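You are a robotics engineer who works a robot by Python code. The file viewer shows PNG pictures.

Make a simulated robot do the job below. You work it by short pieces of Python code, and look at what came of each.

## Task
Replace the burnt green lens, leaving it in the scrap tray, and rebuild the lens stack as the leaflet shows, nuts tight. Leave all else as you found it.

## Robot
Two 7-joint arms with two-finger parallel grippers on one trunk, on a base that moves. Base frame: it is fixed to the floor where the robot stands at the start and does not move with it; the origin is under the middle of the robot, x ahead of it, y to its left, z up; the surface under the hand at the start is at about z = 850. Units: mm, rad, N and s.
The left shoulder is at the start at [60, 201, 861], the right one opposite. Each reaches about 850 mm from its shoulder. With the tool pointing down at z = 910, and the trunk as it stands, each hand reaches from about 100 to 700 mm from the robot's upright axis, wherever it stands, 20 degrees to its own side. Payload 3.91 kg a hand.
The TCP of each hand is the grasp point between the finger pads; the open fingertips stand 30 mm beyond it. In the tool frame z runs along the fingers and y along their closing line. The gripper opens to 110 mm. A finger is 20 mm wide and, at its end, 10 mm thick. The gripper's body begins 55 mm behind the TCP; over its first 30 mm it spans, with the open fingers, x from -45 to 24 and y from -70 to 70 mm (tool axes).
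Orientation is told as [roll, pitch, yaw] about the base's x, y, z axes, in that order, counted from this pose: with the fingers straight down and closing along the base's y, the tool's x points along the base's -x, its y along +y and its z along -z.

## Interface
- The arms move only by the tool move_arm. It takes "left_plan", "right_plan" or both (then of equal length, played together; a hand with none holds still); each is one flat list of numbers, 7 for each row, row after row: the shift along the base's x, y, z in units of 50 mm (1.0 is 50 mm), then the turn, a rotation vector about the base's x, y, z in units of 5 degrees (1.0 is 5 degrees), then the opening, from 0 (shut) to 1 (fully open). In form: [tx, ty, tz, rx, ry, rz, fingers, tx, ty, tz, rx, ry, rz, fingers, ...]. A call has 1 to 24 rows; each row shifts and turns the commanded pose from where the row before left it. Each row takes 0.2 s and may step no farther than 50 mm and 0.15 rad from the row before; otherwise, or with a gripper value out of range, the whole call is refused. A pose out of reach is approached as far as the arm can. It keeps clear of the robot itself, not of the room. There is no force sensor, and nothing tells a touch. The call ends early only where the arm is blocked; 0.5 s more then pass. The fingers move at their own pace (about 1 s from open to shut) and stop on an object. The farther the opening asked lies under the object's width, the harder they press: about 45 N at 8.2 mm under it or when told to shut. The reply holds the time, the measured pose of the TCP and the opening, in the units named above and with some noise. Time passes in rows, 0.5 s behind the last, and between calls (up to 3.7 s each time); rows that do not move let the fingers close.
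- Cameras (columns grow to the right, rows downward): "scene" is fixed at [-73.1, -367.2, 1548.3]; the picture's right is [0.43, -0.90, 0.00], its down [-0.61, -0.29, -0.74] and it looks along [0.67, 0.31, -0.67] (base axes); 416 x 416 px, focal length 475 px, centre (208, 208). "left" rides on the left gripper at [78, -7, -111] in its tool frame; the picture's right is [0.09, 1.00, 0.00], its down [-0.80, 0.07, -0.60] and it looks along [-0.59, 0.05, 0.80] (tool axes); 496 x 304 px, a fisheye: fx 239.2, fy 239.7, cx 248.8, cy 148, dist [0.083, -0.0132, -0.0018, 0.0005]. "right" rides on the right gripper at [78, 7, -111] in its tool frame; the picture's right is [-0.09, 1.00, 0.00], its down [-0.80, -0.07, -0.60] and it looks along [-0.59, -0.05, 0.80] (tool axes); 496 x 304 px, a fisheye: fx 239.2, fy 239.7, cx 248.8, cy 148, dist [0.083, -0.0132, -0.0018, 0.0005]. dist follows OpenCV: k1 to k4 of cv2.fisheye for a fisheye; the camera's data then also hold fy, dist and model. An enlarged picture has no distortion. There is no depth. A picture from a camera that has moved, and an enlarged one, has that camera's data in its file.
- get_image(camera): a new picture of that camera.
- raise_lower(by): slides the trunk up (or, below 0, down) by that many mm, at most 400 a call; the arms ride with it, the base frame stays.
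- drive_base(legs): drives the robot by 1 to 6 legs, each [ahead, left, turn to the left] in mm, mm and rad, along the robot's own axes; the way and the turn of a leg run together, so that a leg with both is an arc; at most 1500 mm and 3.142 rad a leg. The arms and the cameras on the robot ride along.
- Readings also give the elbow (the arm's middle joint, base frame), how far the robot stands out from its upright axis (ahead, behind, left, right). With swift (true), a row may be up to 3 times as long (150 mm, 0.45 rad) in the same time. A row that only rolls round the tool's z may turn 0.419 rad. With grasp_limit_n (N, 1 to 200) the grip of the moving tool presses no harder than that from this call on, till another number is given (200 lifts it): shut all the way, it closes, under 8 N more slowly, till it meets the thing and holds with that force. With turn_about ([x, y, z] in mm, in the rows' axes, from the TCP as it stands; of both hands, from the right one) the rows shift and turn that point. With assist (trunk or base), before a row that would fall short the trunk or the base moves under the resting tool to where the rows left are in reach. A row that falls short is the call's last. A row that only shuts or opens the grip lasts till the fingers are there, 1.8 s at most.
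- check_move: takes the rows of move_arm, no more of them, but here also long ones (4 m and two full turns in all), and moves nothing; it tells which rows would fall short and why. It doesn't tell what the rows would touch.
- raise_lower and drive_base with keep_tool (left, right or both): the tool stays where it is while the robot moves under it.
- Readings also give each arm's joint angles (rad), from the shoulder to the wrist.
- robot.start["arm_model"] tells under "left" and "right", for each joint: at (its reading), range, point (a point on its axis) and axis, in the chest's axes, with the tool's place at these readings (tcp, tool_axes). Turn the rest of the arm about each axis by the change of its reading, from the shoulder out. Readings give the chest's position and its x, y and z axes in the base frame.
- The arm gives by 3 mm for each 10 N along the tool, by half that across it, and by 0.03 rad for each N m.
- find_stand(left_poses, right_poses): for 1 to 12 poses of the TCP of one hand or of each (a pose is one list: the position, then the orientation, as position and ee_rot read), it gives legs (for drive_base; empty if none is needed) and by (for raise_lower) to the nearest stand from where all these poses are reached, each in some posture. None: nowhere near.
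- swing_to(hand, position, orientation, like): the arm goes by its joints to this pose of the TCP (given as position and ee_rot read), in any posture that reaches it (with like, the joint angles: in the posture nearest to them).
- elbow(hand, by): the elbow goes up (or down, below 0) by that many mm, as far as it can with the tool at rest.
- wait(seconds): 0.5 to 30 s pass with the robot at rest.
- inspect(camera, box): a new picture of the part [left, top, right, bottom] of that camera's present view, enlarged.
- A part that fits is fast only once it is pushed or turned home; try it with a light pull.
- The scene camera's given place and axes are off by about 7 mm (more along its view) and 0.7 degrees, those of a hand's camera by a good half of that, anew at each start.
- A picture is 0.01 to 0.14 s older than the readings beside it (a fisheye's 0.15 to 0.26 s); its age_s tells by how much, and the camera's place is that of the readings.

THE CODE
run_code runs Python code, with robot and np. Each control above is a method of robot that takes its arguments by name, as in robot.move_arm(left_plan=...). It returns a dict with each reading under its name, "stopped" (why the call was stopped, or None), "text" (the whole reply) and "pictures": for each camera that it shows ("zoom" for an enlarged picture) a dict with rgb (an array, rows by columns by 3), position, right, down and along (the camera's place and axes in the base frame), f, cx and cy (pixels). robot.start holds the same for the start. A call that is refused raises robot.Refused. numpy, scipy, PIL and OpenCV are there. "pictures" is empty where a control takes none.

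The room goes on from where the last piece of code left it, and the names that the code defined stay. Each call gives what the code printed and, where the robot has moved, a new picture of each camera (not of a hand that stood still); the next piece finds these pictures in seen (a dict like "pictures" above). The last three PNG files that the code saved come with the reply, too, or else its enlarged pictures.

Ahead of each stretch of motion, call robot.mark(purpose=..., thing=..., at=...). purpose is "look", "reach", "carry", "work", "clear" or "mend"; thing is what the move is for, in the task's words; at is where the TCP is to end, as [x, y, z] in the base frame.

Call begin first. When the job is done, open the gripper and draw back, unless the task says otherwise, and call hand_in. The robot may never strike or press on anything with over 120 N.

Request:
begin()

```text
The code runs in /workdir/runs/start0.
time: 0.0
left_position: [440.8, 199.0, 1093.9]
left_ee_rot: [0.0, 0.003, 0.0]
left_width: 110.1
left_joint angles: [-0.347, 0.333, 0.063, 0.941, -0.374, 1.984, 0.276]
left_elbow: [165.1, 276.7, 1173.9]
right_position: [359.5, -114.2, 993.3]
right_ee_rot: [0.0, 0.003, 0.001]
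right_width: 109.9
right_joint angles: [-0.62, 0.147, -0.038, 1.573, -0.286, 1.616, 0.597]
right_elbow: [100.7, -289.6, 1185.2]
trunk travel left (down, up): [-305.0, 285.0]
robot x, y, heading: [0.6, 0.0, -0.002]
stands out: [488.0, 287.0, 348.0, 364.0]
chest position: [1.6, 1.0, 860.0]
chest axes: [[1.0, 0.0, -0.0015], [0.0, 1.0, -0.0001], [0.0015, 0.0001, 1.0]]
at 0 s; pictures: scene, right, left
```

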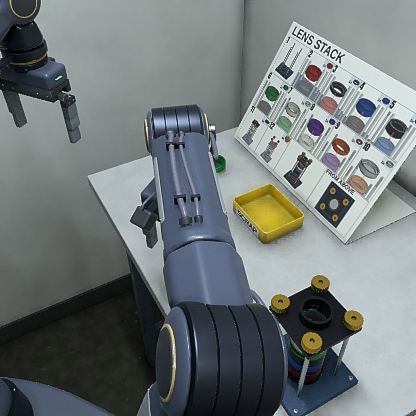

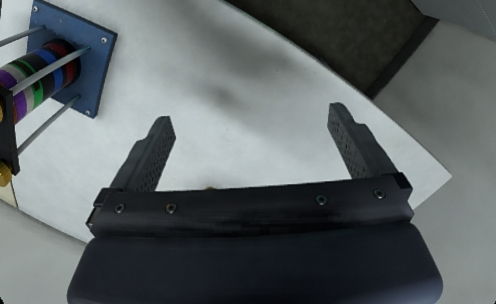

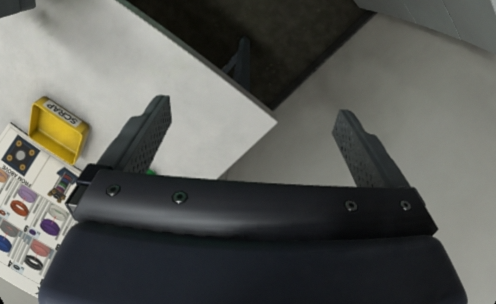

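```python
from PIL import Image
import cv2
print(robot.start.keys())
print(robot.start['arm_model'])
for k,p in robot.start['pictures'].items():
    print(k,{a:b for a,b in p.items() if a!='rgb'})
def save(p,name,s=1):
    im=Image.fromarray(np.asarray(p['rgb']).astype('uint8'))
    if s!=1: im=im.resize((int(im.width*s),int(im.height*s)),Image.LANCZOS)
    im.save(name)
r=robot.inspect(camera='scene',box=[230,15,416,245]); z=r['pictures']['zoom']; print(z['rgb'].shape,{a:b for a,b in z.items() if a!='rgb'}); save(z,'a.png',2)
r=robot.inspect(camera='scene',box=[256,266,386,416]); z=r['pictures']['zoom']; save(z,'b.png',2)
r=robot.inspect(camera='scene',box=[190,130,310,250]); z=r['pictures']['zoom']; save(z,'c.png',2)
```

```text
dict_keys(['stopped', 'text', 'time', 'left_position', 'left_ee_rot', 'left_width', 'left_joint angles', 'left_elbow', 'right_position', 'right_ee_rot', 'right_width', 'right_joint angles', 'right_elbow', 'trunk travel left (down, up)', 'robot x, y, heading', 'stands out', 'chest position', 'chest axes', 'pictures', 'arm_model'])
{'left': {'at': [-0.34662, 0.33371, 0.06266, 0.94056, -0.37402, 1.98461, 0.27541], 'range': [[-2.25147, 2.25147], [-1.46608, 2.05949], [-2.56563, 2.56563], [0.03491, 2.6529], [-2.86234, 2.86234], [-2.00713, 2.00713], [-3.00197, 3.00197]], 'point': [[59.0, 146.2, -150.9], [58.8, 201.3, 0.3], [89.8, 223.6, 94.2], [162.4, 275.5, 313.4], [250.3, 250.6, 353.7], [437.1, 197.7, 439.4], [437.2, 197.7, 369.4]], 'axis': [[-0.0014, 0.3428, 0.9394], [0.3403, 0.8835, -0.3219], [-0.3067, -0.2194, -0.9262], [0.3953, 0.8559, -0.3336], [-0.8803, 0.2491, -0.4039], [0.272, 0.9623, 0.0007], [-0.002, -0.0001, 1.0]], 'slides': [False, False, False, False, False, False, False], 'tcp': [437.5, 197.8, 234.4], 'tool_axes': [[-1.0, 0.0, -0.002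], [0.0, 1.0, 0.0001], [0.002, 0.0001, -1.0]]}, 'right': {'at': [-0.62029, 0.14713, -0.03787, 1.57307, -0.28554, 1.61687, 0.59725], 'range': [[-2.25147, 2.25147], [-1.46608, 2.05949], [-2.56563, 2.56563], [0.03491, 2.6529], [-2.86234, 2.86234], [-2.00713, 2.00713], [-3.00197, 3.00197]], 'point': [[59.0, -146.3, -150.9], [58.8, -201.5, 0.3], [70.7, -227.8, 97.5], [98.6, -289.1, 324.3], [181.1, -233.0, 329.1], [356.3, -113.8, 339.2], [356.5, -113.8, 269.2]], 'axis': [[0.0014, 0.343, -0.9394], [-0.5817, 0.7643, 0.2783], [0.118, -0.2592, 0.9586], [-0.5509, 0.7861, 0.2803], [0.826, 0.5617, 0.0478], [-0.5623, 0.8269, -0.0011], [0.002, 0.0, -1.0]], 'slides': [False, False, False, False, False, False, False], 'tcp': [356.7, -113.8, 134.2], 'tool_axes': [[-1.0, 0.0, -0.002], [0.0, 1.0, 0.0], [0.002, 0.0, -1.0]]}}
scene {'position': array([ -73.1, -367.2, 1548.3]), 'right': array([ 0.4259, -0.9048,  0.    ]), 'down': array([-0.6095, -0.2869, -0.739 ]), 'along': array([ 0.6687,  0.3148, -0.6737]), 'f': 475.0, 'cx': 208.0, 'cy': 208.0, 'age_s': 0.021}
right {'position': array([ 280.1, -106.6, 1105.3]), 'right': array([ 0.0886,  0.996 , -0.001 ]), 'down': array([ 0.8012, -0.0707,  0.5942]), 'along': array([ 0.5918, -0.0534, -0.8043]), 'f': 239.2, 'cx': 248.8, 'cy': 148.0, 'fy': 239.7, 'dist': array([ 0.083 , -0.0132, -0.0018,  0.0005]), 'model': 'fisheye', 'age_s': 0.246}
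left {'position': array([ 362.3,  189.8, 1205.7]), 'right': array([-8.830e-02,  9.961e-01, -1.000e-04]), 'down': array([0.8009, 0.0711, 0.5944]), 'along': array([ 0.5921,  0.0524, -0.8041]), 'f': 239.2, 'cx': 248.8, 'cy': 148.0, 'fy': 239.7, 'dist': array([ 0.083 , -0.0132, -0.0018,  0.0005]), 'model': 'fisheye', 'age_s': 0.246}
(416, 416, 3) {'position': array([ -73.1, -367.2, 1548.3]), 'right': array([ 0.4259, -0.9048,  0.    ]), 'down': array([-0.6095, -0.2869, -0.739 ]), 'along': array([ 0.6687,  0.3148, -0.6737]), 'f': 859.0, 'cx': 39.8, 'cy': 349.1, 'age_s': 0.021}
at 0 s; pictures: a.png, b.png, c.png
```

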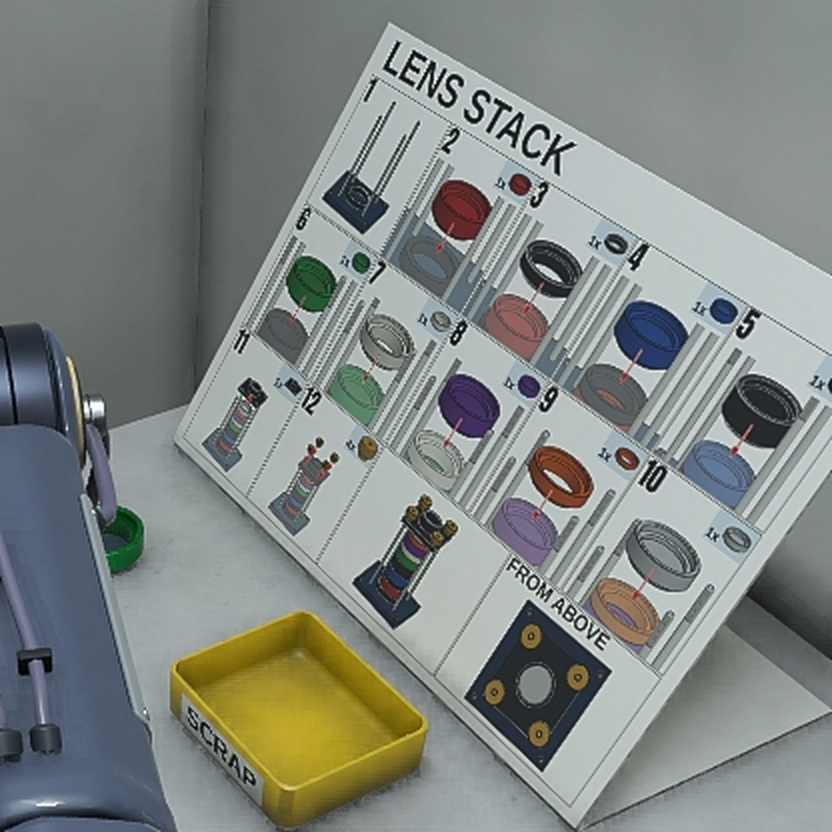

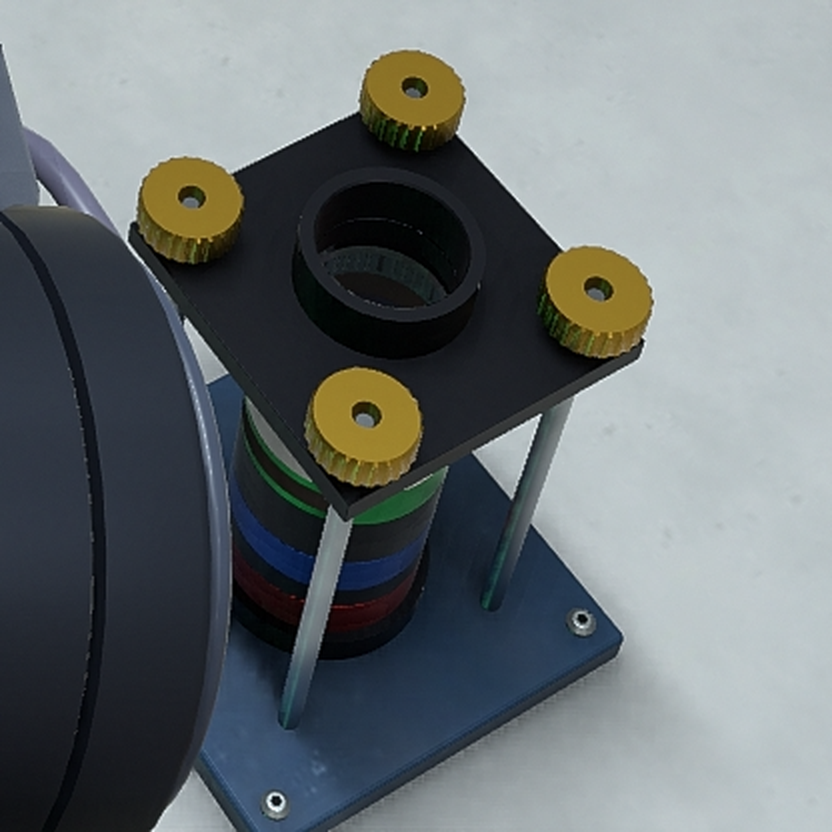

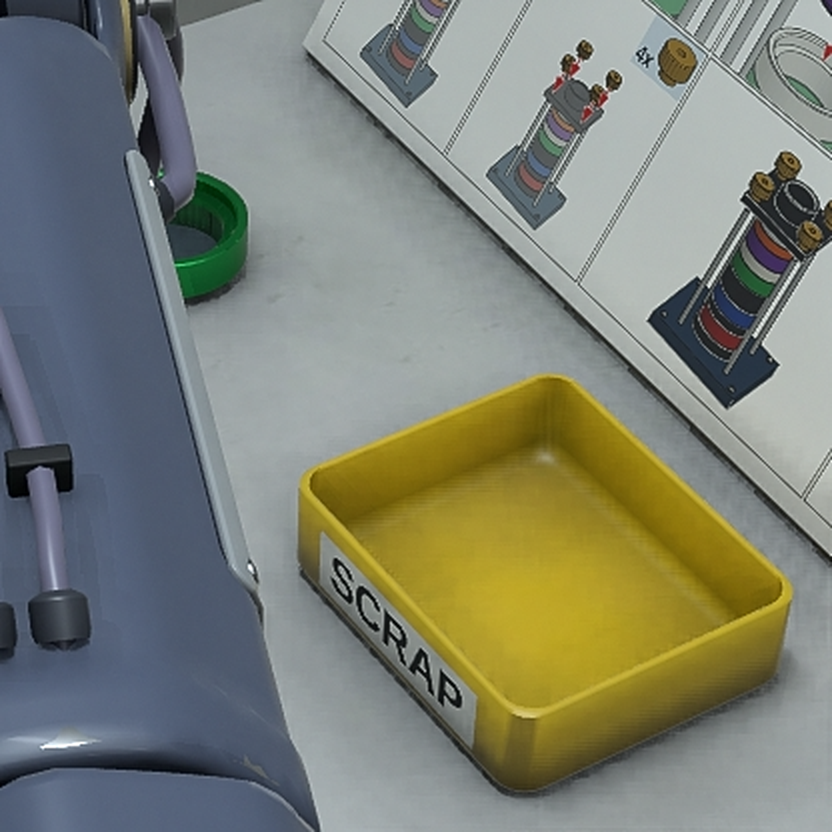

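```python
def zoom(cam,box,name,s=2):
    z=robot.inspect(camera=cam,box=box)['pictures']['zoom']; save(z,name,s); return z
z=zoom('scene',[275,30,355,110],'a.png',2.4)
z=zoom('scene',[338,65,416,165],'b.png',2.4)
z=zoom('scene',[248,70,338,160],'c.png',2.4)
```

```text
at 0 s; pictures: a.png, b.png, c.png
```

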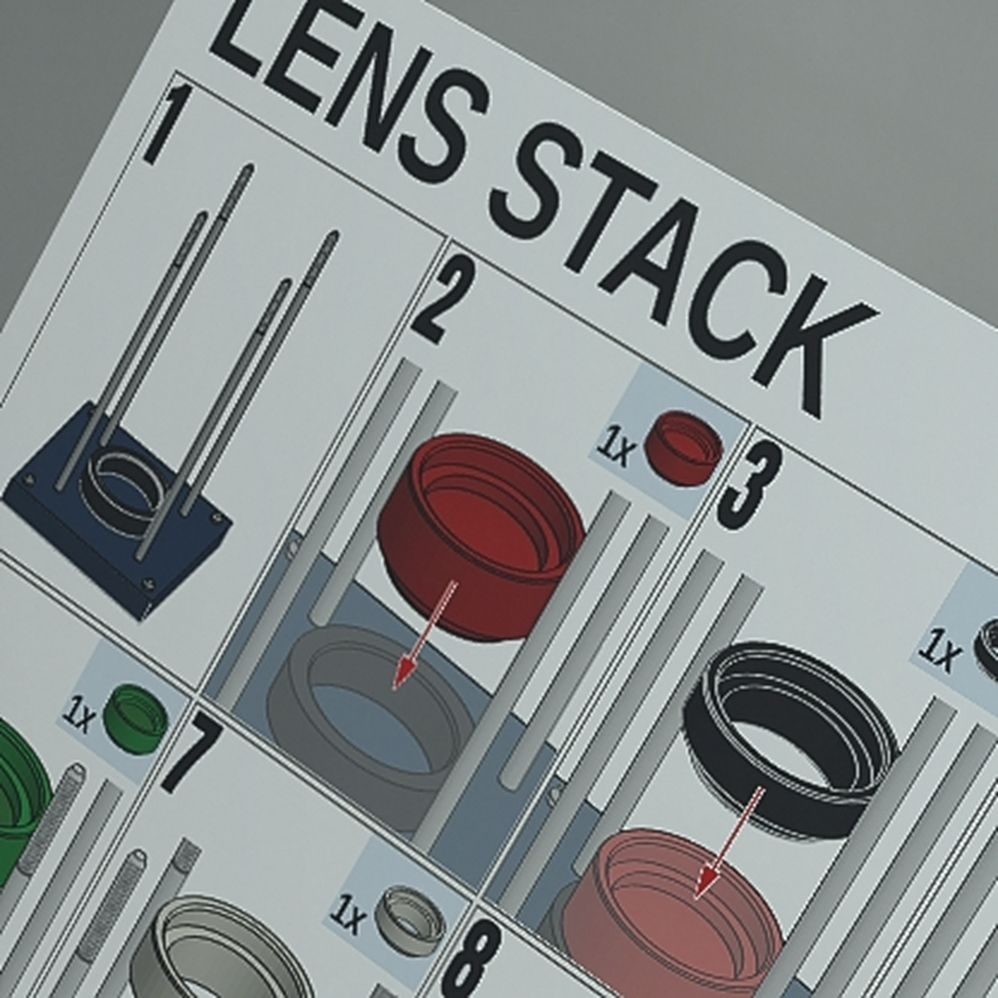

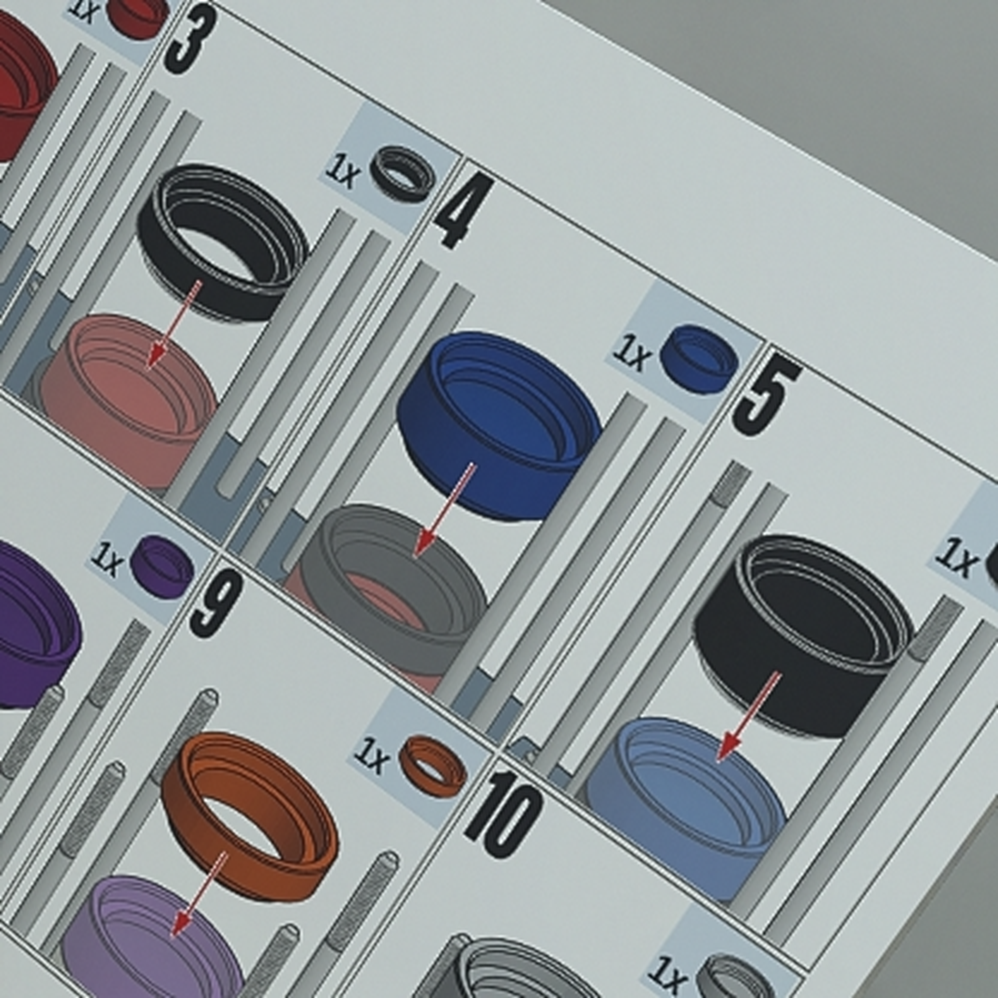

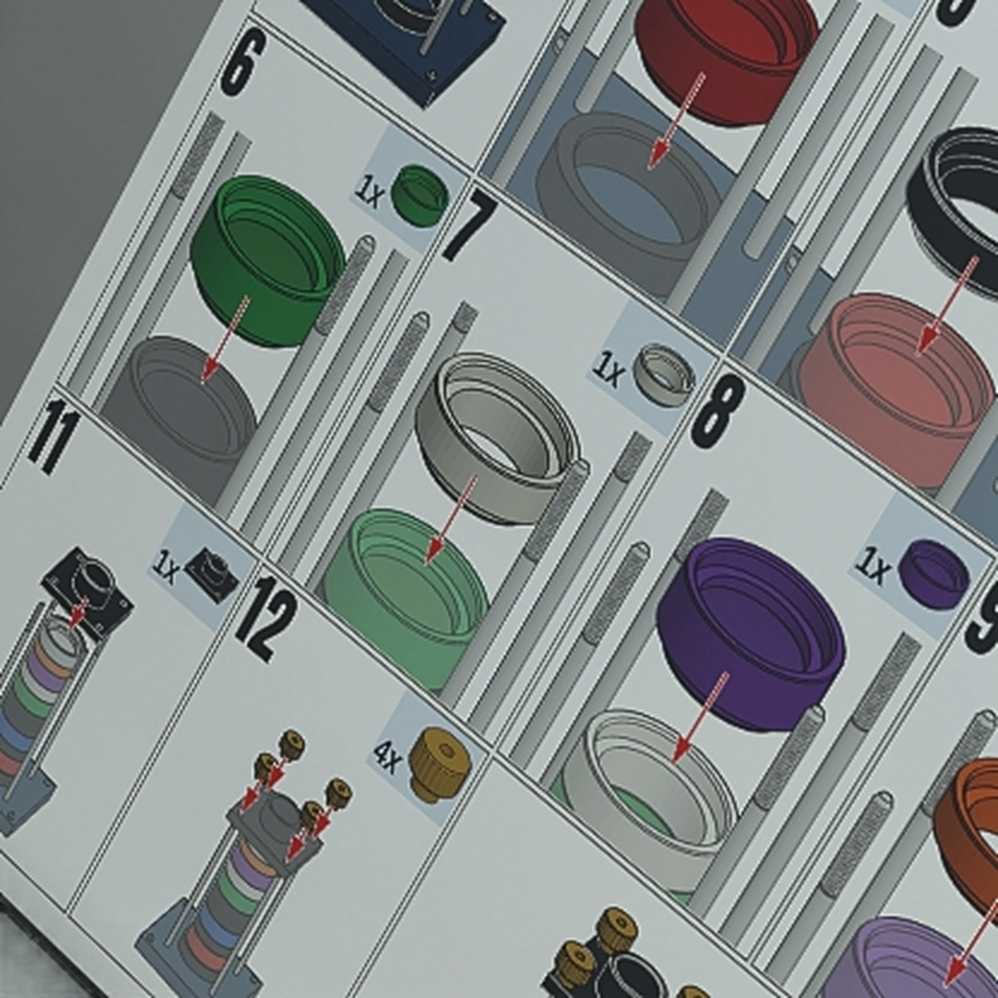

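```python
z=zoom('scene',[310,110,400,200],'a.png',2.4)
z=zoom('scene',[275,140,365,230],'b.png',2.4)
z=zoom('right',[0,0,130,190],'c.png',2)
```

```text
at 0 s; pictures: a.png, b.png, c.png
```

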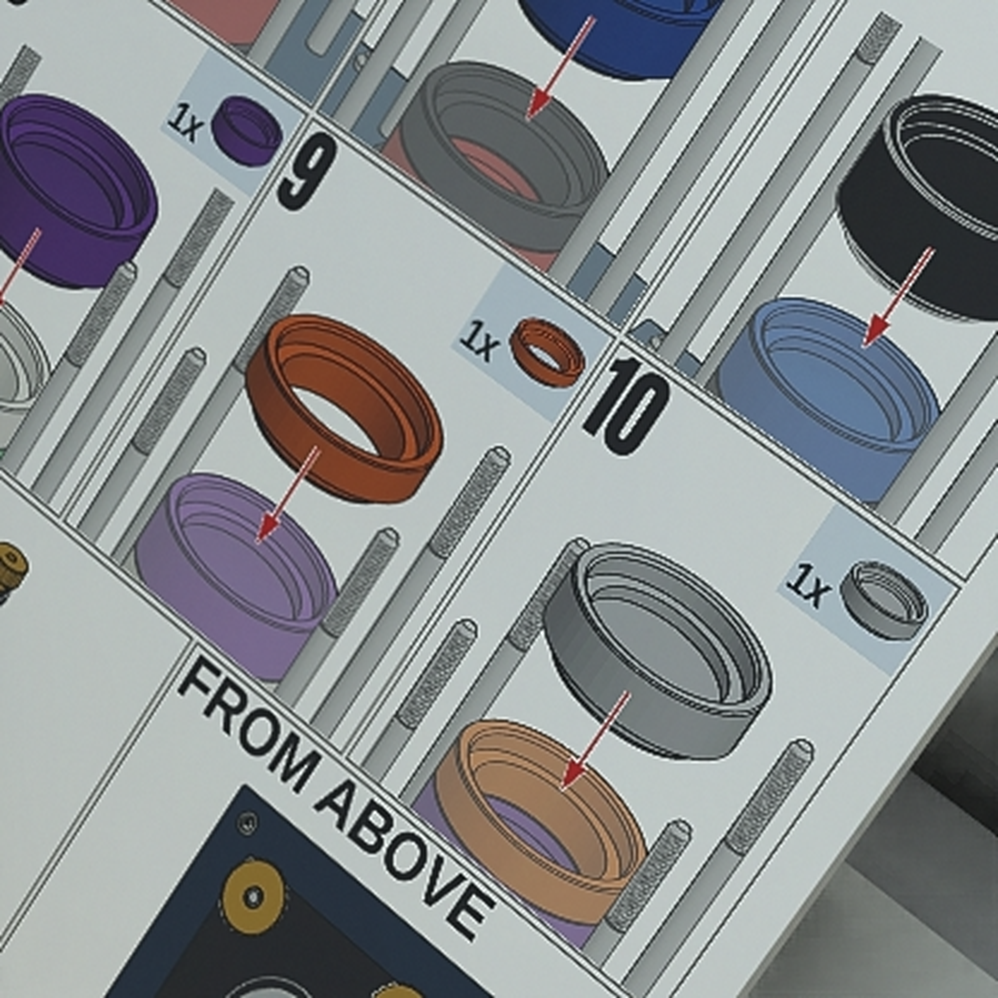

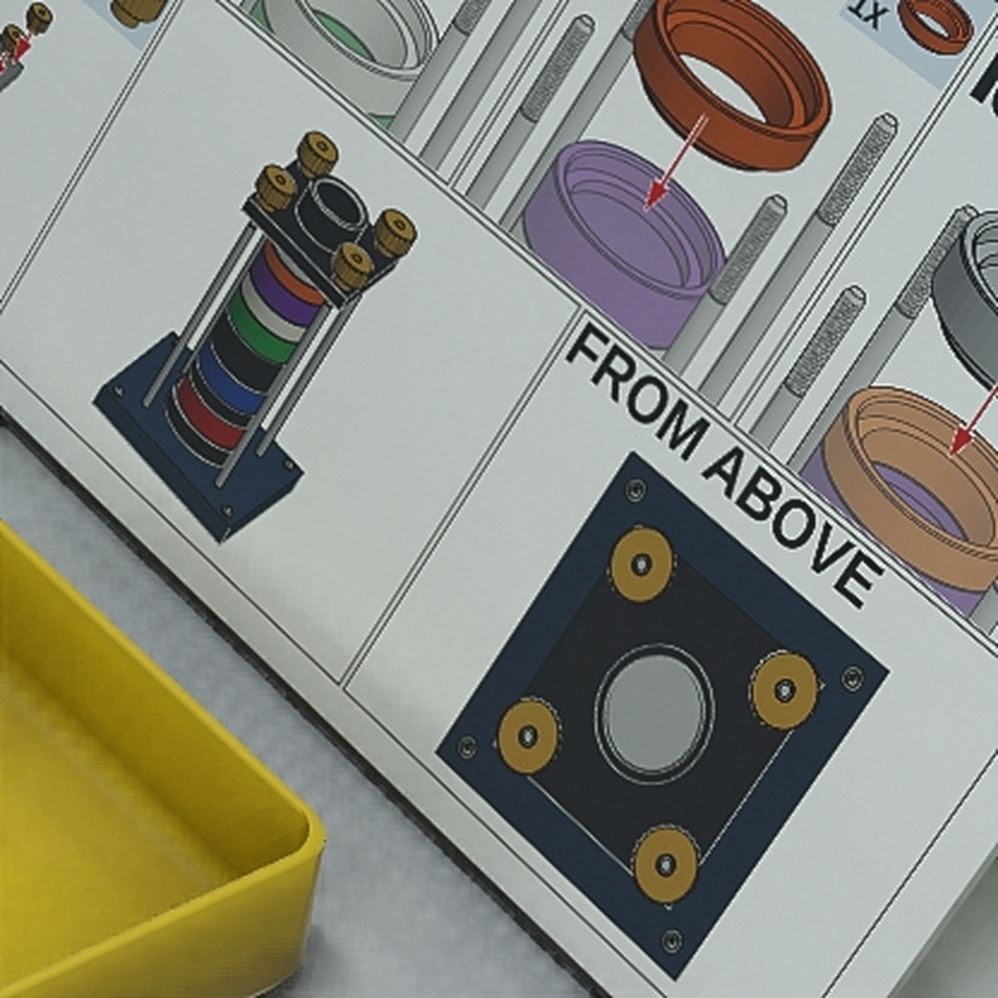

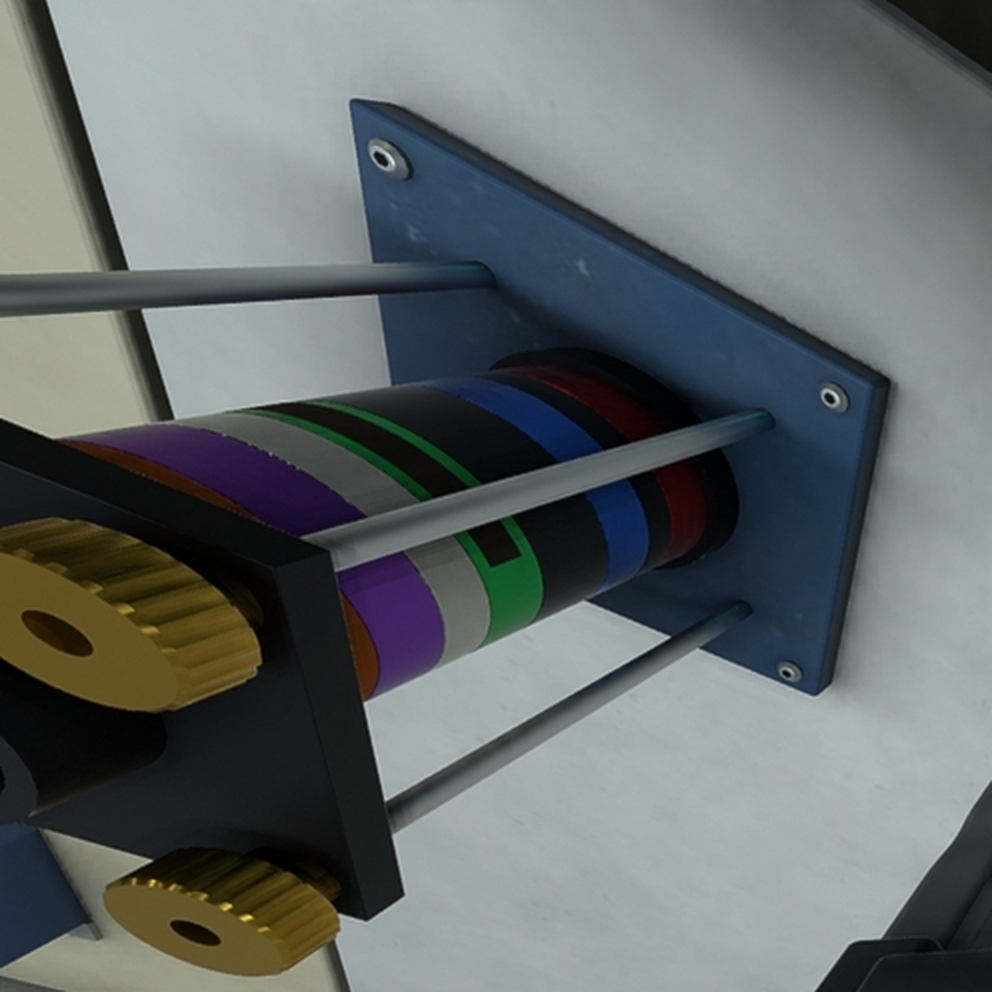

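```python
import cv2
from scipy.spatial.transform import Rotation as Rot
from scipy.optimize import least_squares
def ray(p,u,v):
    if p.get('model')=='fisheye':
        K=np.array([[p['f'],0,p['cx']],[0,p['fy'],p['cy']],[0,0,1.]])
        x,y=cv2.fisheye.undistortPoints(np.array([[[u,v]]],float),K,np.array(p['dist'],float))[0,0]
    else:
        x=(u-p['cx'])/p['f']; y=(v-p['cy'])/p.get('fy',p['f'])
    d=x*np.array(p['right'])+y*np.array(p['down'])+np.array(p['along'])
    return np.array(p['position'],float), d/np.linalg.norm(d)
def proj(p,X):
    X=np.atleast_2d(np.array(X,float))-np.array(p['position'])
    c=np.stack([X@np.array(p['right']),X@np.array(p['down']),X@np.array(p['along'])],1)
    if p.get('model')=='fisheye':
        r=np.hypot(c[:,0],c[:,1]); th=np.arctan2(r,c[:,2]); k=p['dist']
        td=th*(1+k[0]*th**2+k[1]*th**4+k[2]*th**6+k[3]*th**8)
        return np.stack([p['cx']+p['f']*td*c[:,0]/r,p['cy']+p['fy']*td*c[:,1]/r],1)
    return np.stack([p['cx']+p['f']*c[:,0]/c[:,2],p['cy']+p.get('fy',p['f'])*c[:,1]/c[:,2]],1)
def atz(p,u,v,z):
    o,d=ray(p,u,v); return o+d*(z-o[2])/d[2]
def tri(*rays):
    A=np.zeros((3,3));b=np.zeros(3)
    for o,d in rays:
        M=np.eye(3)-np.outer(d,d);A+=M;b+=M@o
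    X=np.linalg.solve(A,b)
    return X,[float(np.linalg.norm(np.cross(X-o,d))) for o,d in rays]
def info(p): return {a:b for a,b in p.items() if a!='rgb'}
zs0=zoom('scene',[256,266,386,416],'a.png',2.4); print(zs0['rgb'].shape,info(zs0))
zr0=zoom('right',[0,0,130,190],'b.png',2); print(zr0['rgb'].shape,info(zr0))
zl0=zoom('left',[0,70,200,270],'c.png',2); print(zl0['rgb'].shape,info(zl0))
```

```text
(416, 416, 3) {'position': array([ -73.1, -367.2, 1548.3]), 'right': array([ 0.4259, -0.9048,  0.    ]), 'down': array([-0.6095, -0.2869, -0.739 ]), 'along': array([ 0.6687,  0.3148, -0.6737]), 'f': 1317.2, 'cx': -105.4, 'cy': -160.9, 'age_s': 0.021}
(496, 496, 3) {'position': array([ 280.1, -106.6, 1105.3]), 'right': array([ 0.0886,  0.996 , -0.001 ]), 'down': array([ 0.8012, -0.0707,  0.5942]), 'along': array([ 0.5918, -0.0534, -0.8043]), 'f': 380.3, 'cx': 686.4, 'cy': 399.8, 'age_s': 0.246}
(496, 496, 3) {'position': array([ 362.3,  189.8, 1205.7]), 'right': array([-8.830e-02,  9.961e-01, -1.000e-04]), 'down': array([0.8009, 0.0711, 0.5944]), 'along': array([ 0.5921,  0.0524, -0.8041]), 'f': 340.6, 'cx': 566.2, 'cy': 191.6, 'age_s': 0.246}
at 0 s; pictures: a.png, b.png, c.png
```

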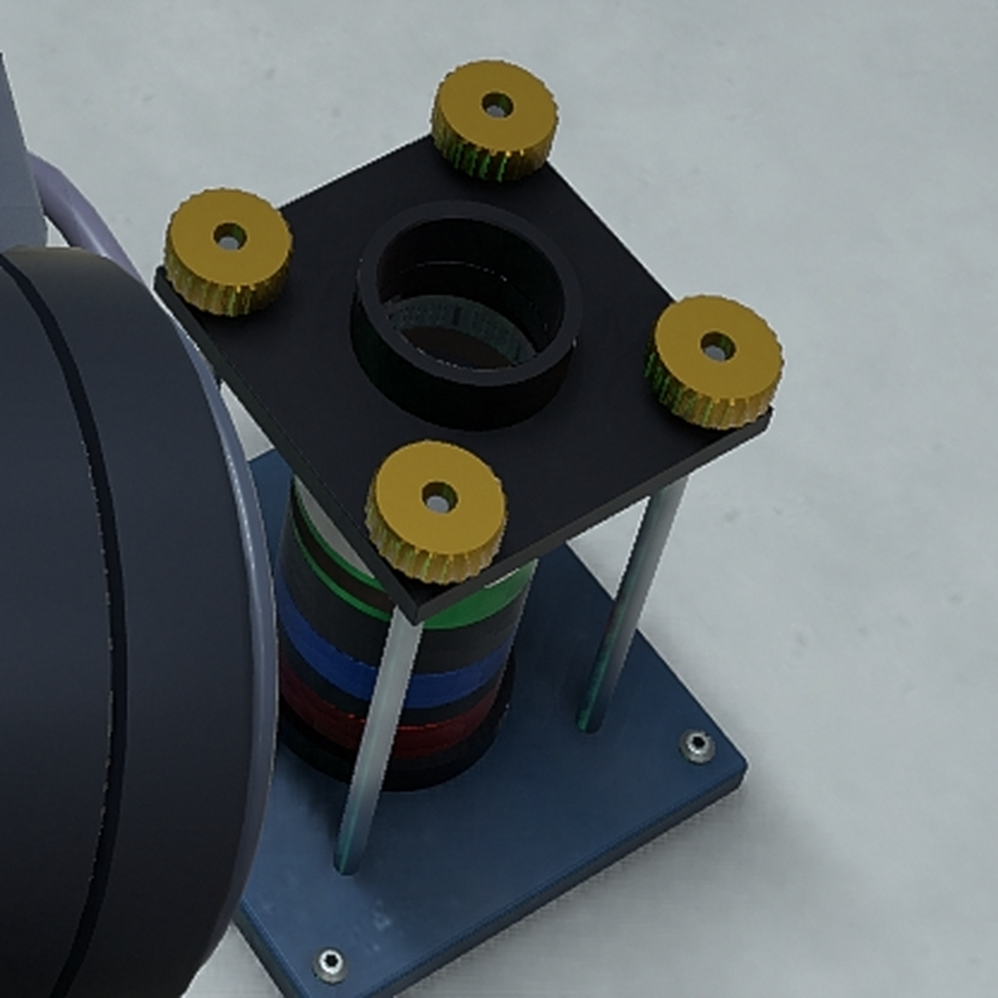

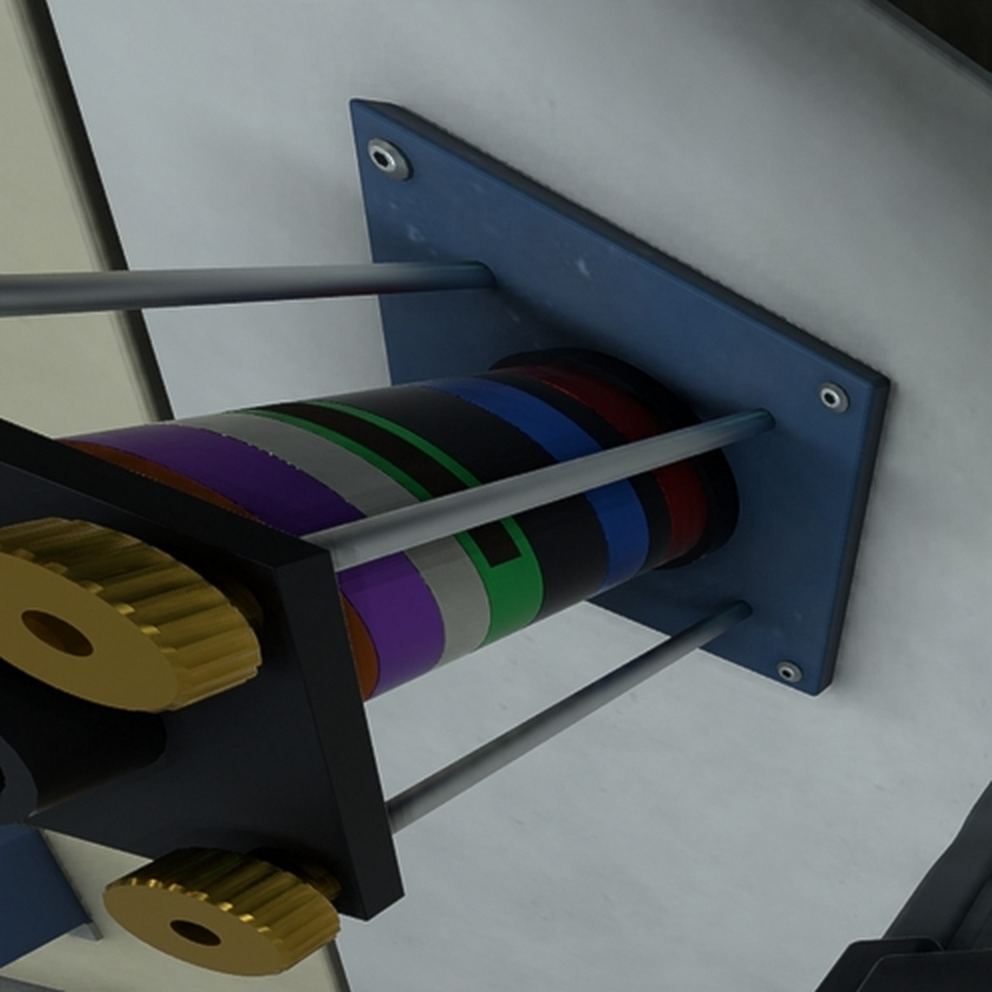

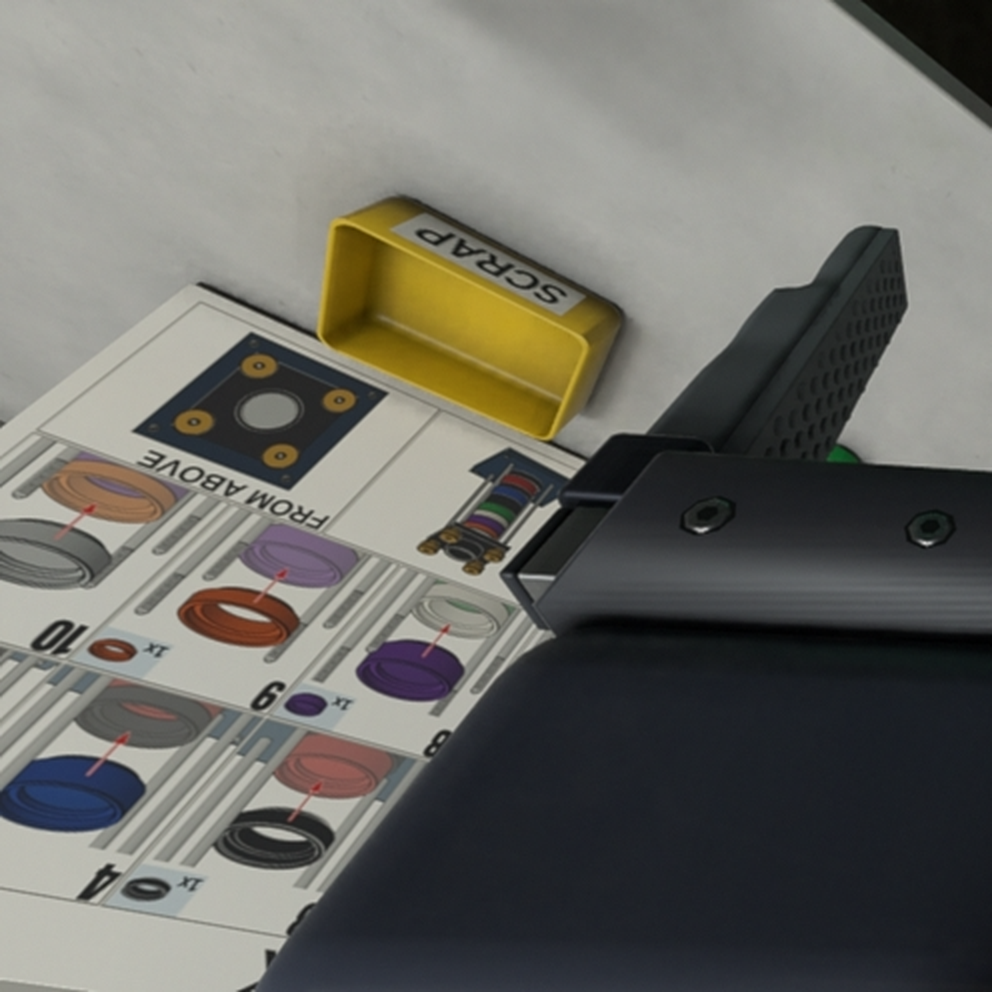

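```python
S=lambda x,y: ray(zs0,x/2.4,y/2.4)
Rr=lambda x,y: ray(zr0,x/2,y/2)
print('screw',tri(S(331,962),Rr(383,158)))
print('rod C bottom',tri(S(345,866),Rr(483,275)))
print('nut B',tri(S(229,236),Rr(58,633)))
print('nut A',tri(S(497,104),Rr(196,932)))
for z in (1010,1020,1030):
    print(z,[atz(zs0,x/2.4,y/2.4,z).round(1)[:2] for x,y in [(497,104),(229,236),(439,497),(716,346)]])
for z in (855,860,865):
    print(z,[atz(zr0,x/2,y/2,z).round(1)[:2] for x,y in [(383,158),(831,397),(788,672),(483,275),(762,420),(740,610)]])
    print(z,[atz(zs0,x/2.4,y/2.4,z).round(1)[:2] for x,y in [(331,962),(698,745),(345,866),(589,724)]])
sc=robot.start['pictures']['scene']
for n,(u,v) in dict(lens=(218,163),tray=(268,218),corner=(88,176),leafL=(234,137),leafR=(346,243),tabR=(416,280),edge=(160,310)).items(): print(n,atz(sc,u,v,850).round())
print(robot.start['text'])
```

```text
screw (array([ 251.2203487 , -345.33517321,  872.08657726]), [9.32374841182575, 9.323748411825825])
rod C bottom (array([ 274.59040485, -342.01957867,  869.22492106]), [9.131447097901141, 9.131447097901052])
nut B (array([ 314.49814624, -287.95060383, 1015.48124734]), [9.42669710345316, 9.42669710345341])
nut A (array([ 370.46677662, -329.96827499, 1014.74422191]), [10.23070977482922, 10.23070977482923])
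1010 [array([ 388. , -329.2]), array([ 330.2, -288.1]), array([ 288.8, -344.8]), array([ 346.2, -385.7])]
1020 [array([ 379.4, -329.9]), array([ 322.7, -289.6]), array([ 282. , -345.2]), array([ 338.4, -385.3])]
1030 [array([ 370.9, -330.6]), array([ 315.2, -291. ]), array([ 275.3, -345.6]), array([ 330.6, -385. ])]
855 [array([ 241.8, -354.1]), array([ 303.5, -269. ]), array([ 388. , -330.3]), array([ 266.8, -348. ]), array([ 307.6, -292.7]), array([ 363.8, -334. ])]
855 [array([ 268.7, -349.5]), array([ 354.6, -411.6]), array([ 291.2, -345.7]), array([ 348.9, -387.2])]
860 [array([ 242.6, -349.2]), array([ 303. , -265.8]), array([ 385.8, -325.9]), array([ 267.1, -343.2]), array([ 307., -289.]), array([ 362.2, -329.4])]
860 [array([ 266.2, -349.6]), array([ 351.5, -411.2]), array([ 288.6, -345.8]), array([ 345.9, -387.1])]
865 [array([ 243.4, -344.3]), array([ 302.6, -262.5]), array([ 383.7, -321.4]), array([ 267.3, -338.4]), array([ 306.5, -285.3]), array([ 360.5, -324.9])]
865 [array([ 263.7, -349.7]), array([ 348.4, -410.9]), array([ 286., -346.]), array([ 342.9, -386.9])]
lens [778.   6. 850.]
tray [ 646. -170.  850.]
corner [601. 263. 850.]
leafL [898.  15. 850.]
leafR [ 644. -338.  850.]
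tabR [ 605. -478.  850.]
edge [342. -78. 850.]
time: 0.0
left_position: [440.8, 199.0, 1093.9]
left_ee_rot: [0.0, 0.003, 0.0]
left_width: 110.1
left_joint angles: [-0.347, 0.333, 0.063, 0.941, -0.374, 1.984, 0.276]
left_elbow: [165.1, 276.7, 1173.9]
right_position: [359.5, -114.2, 993.3]
right_ee_rot: [0.0, 0.003, 0.001]
right_width: 109.9
right_joint angles: [-0.62, 0.147, -0.038, 1.573, -0.286, 1.616, 0.597]
right_elbow: [100.7, -289.6, 1185.2]
trunk travel left (down, up): [-305.0, 285.0]
robot x, y, heading: [0.6, 0.0, -0.002]
stands out: [488.0, 287.0, 348.0, 364.0]
chest position: [1.6, 1.0, 860.0]
chest axes: [[1.0, 0.0, -0.0015], [0.0, 1.0, -0.0001], [0.0015, 0.0001, 1.0]]
at 0 s; pictures: none, as the robot has not moved
```

```python
def bright(p,name,s=2,g=0.5):
    a=(np.asarray(p['rgb'])/255.)**g*255
    im=Image.fromarray(a.astype('uint8')); im=im.resize((int(im.width*s),int(im.height*s)),Image.LANCZOS); im.save(name)
z=robot.inspect(camera='scene',box=[0,166,250,416])['pictures']['zoom']; bright(z,'a.png',2)
bright(robot.get_image(camera='left')['pictures']['left'],'b.png',2.2)
bright(robot.get_image(camera='right')['pictures']['right'],'c.png',2.2)
```

```text
at 0 s; pictures: a.png, b.png, c.png
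```

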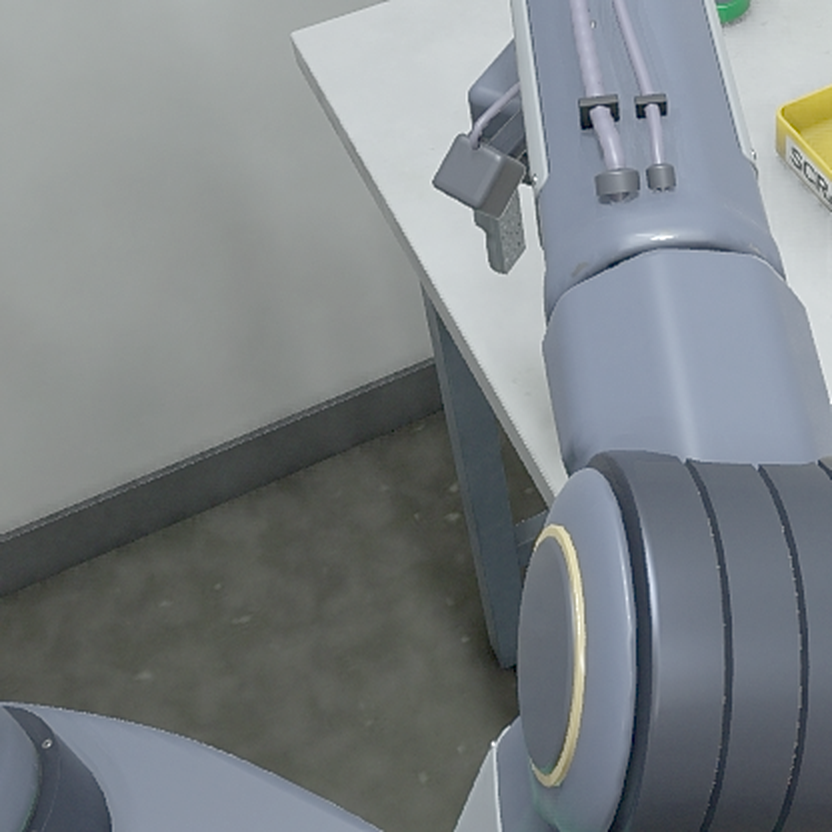

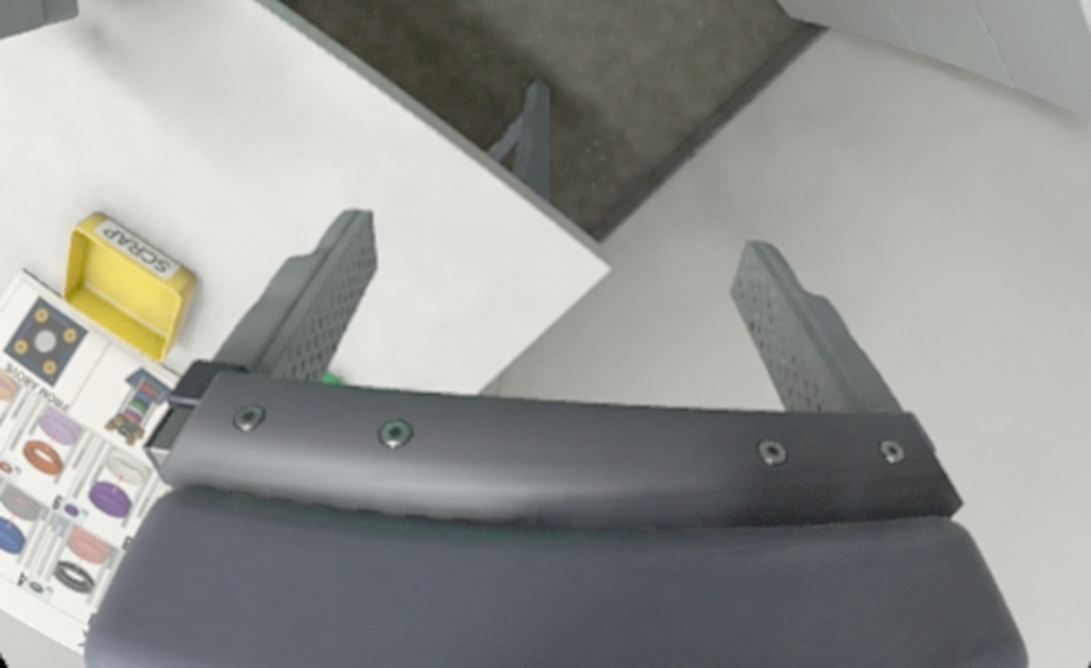

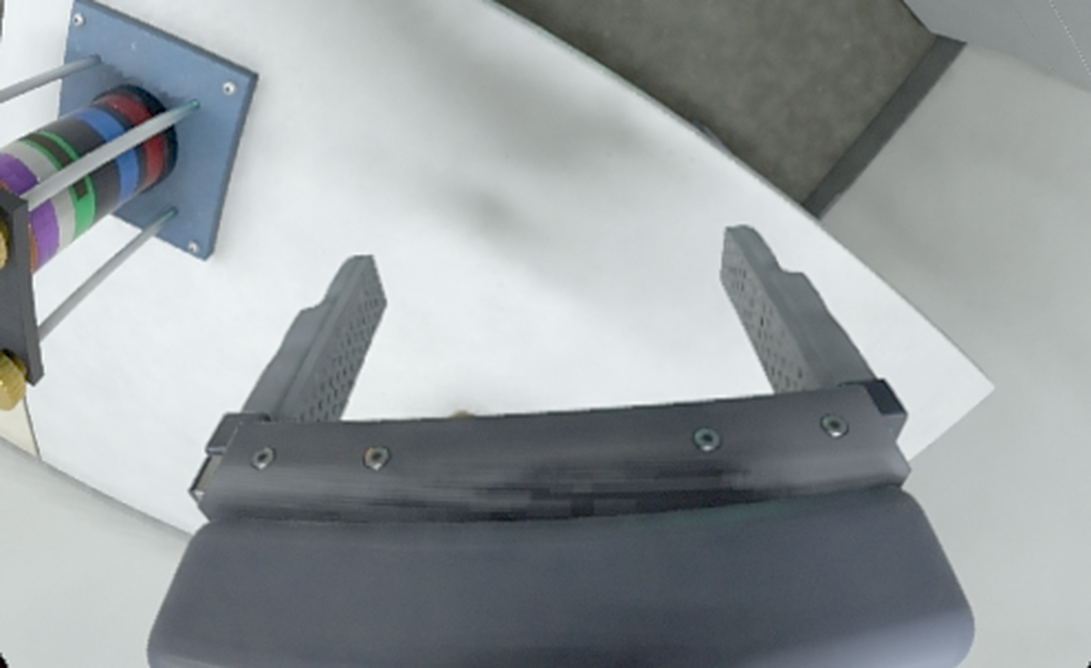

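```python
zf1=robot.inspect(camera='right',box=[100,105,190,195])['pictures']['zoom']; bright(zf1,'a.png',2,0.6)
zf2=robot.inspect(camera='right',box=[315,92,405,182])['pictures']['zoom']; bright(zf2,'b.png',2,0.6)
zf3=robot.inspect(camera='scene',box=[0,60,100,160])['pictures']['zoom']; bright(zf3,'c.png',2.4,0.6)
print(info(zf1),info(zf2))
R0=np.diag([-1.,1,-1])
def Rtool(e): return Rot.from_euler('xyz',e).as_matrix()@R0
st=robot.start
for zf in (zf1,zf2):
  for sx in (-10,10):
    for sy in (-55,55):
        X=np.array(st['right_position'])+Rtool(st['right_ee_rot'])@np.array([sx,sy,30.])
        print(sx,sy,(proj(zf,X)*2).round(1))
```

```text
{'position': array([ 280.1, -106.6, 1105.3]), 'right': array([ 0.0886,  0.996 , -0.001 ]), 'down': array([ 0.8012, -0.0707,  0.5942]), 'along': array([ 0.5918, -0.0534, -0.8043]), 'f': 1103.9, 'cx': 771.4, 'cy': 237.1, 'age_s': 0.246} {'position': array([ 280.1, -106.6, 1105.3]), 'right': array([ 0.0886,  0.996 , -0.001 ]), 'down': array([ 0.8012, -0.0707,  0.5942]), 'along': array([ 0.5918, -0.0534, -0.8043]), 'f': 1068.6, 'cx': -301.9, 'cy': 304.8, 'age_s': 0.246}
-10 -55 [[839.8 365.8]]
-10 55 [[2284.5  256.3]]
10 -55 [[762.1 135.1]]
10 55 [[2316.3    8.1]]
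-10 -55 [[-1284.3   504.7]]
-10 55 [[114.2 398.7]]
10 -55 [[-1359.5   281.3]]
10 55 [[145.  158.4]]
at 0 s; pictures: a.png, b.png, c.png
```

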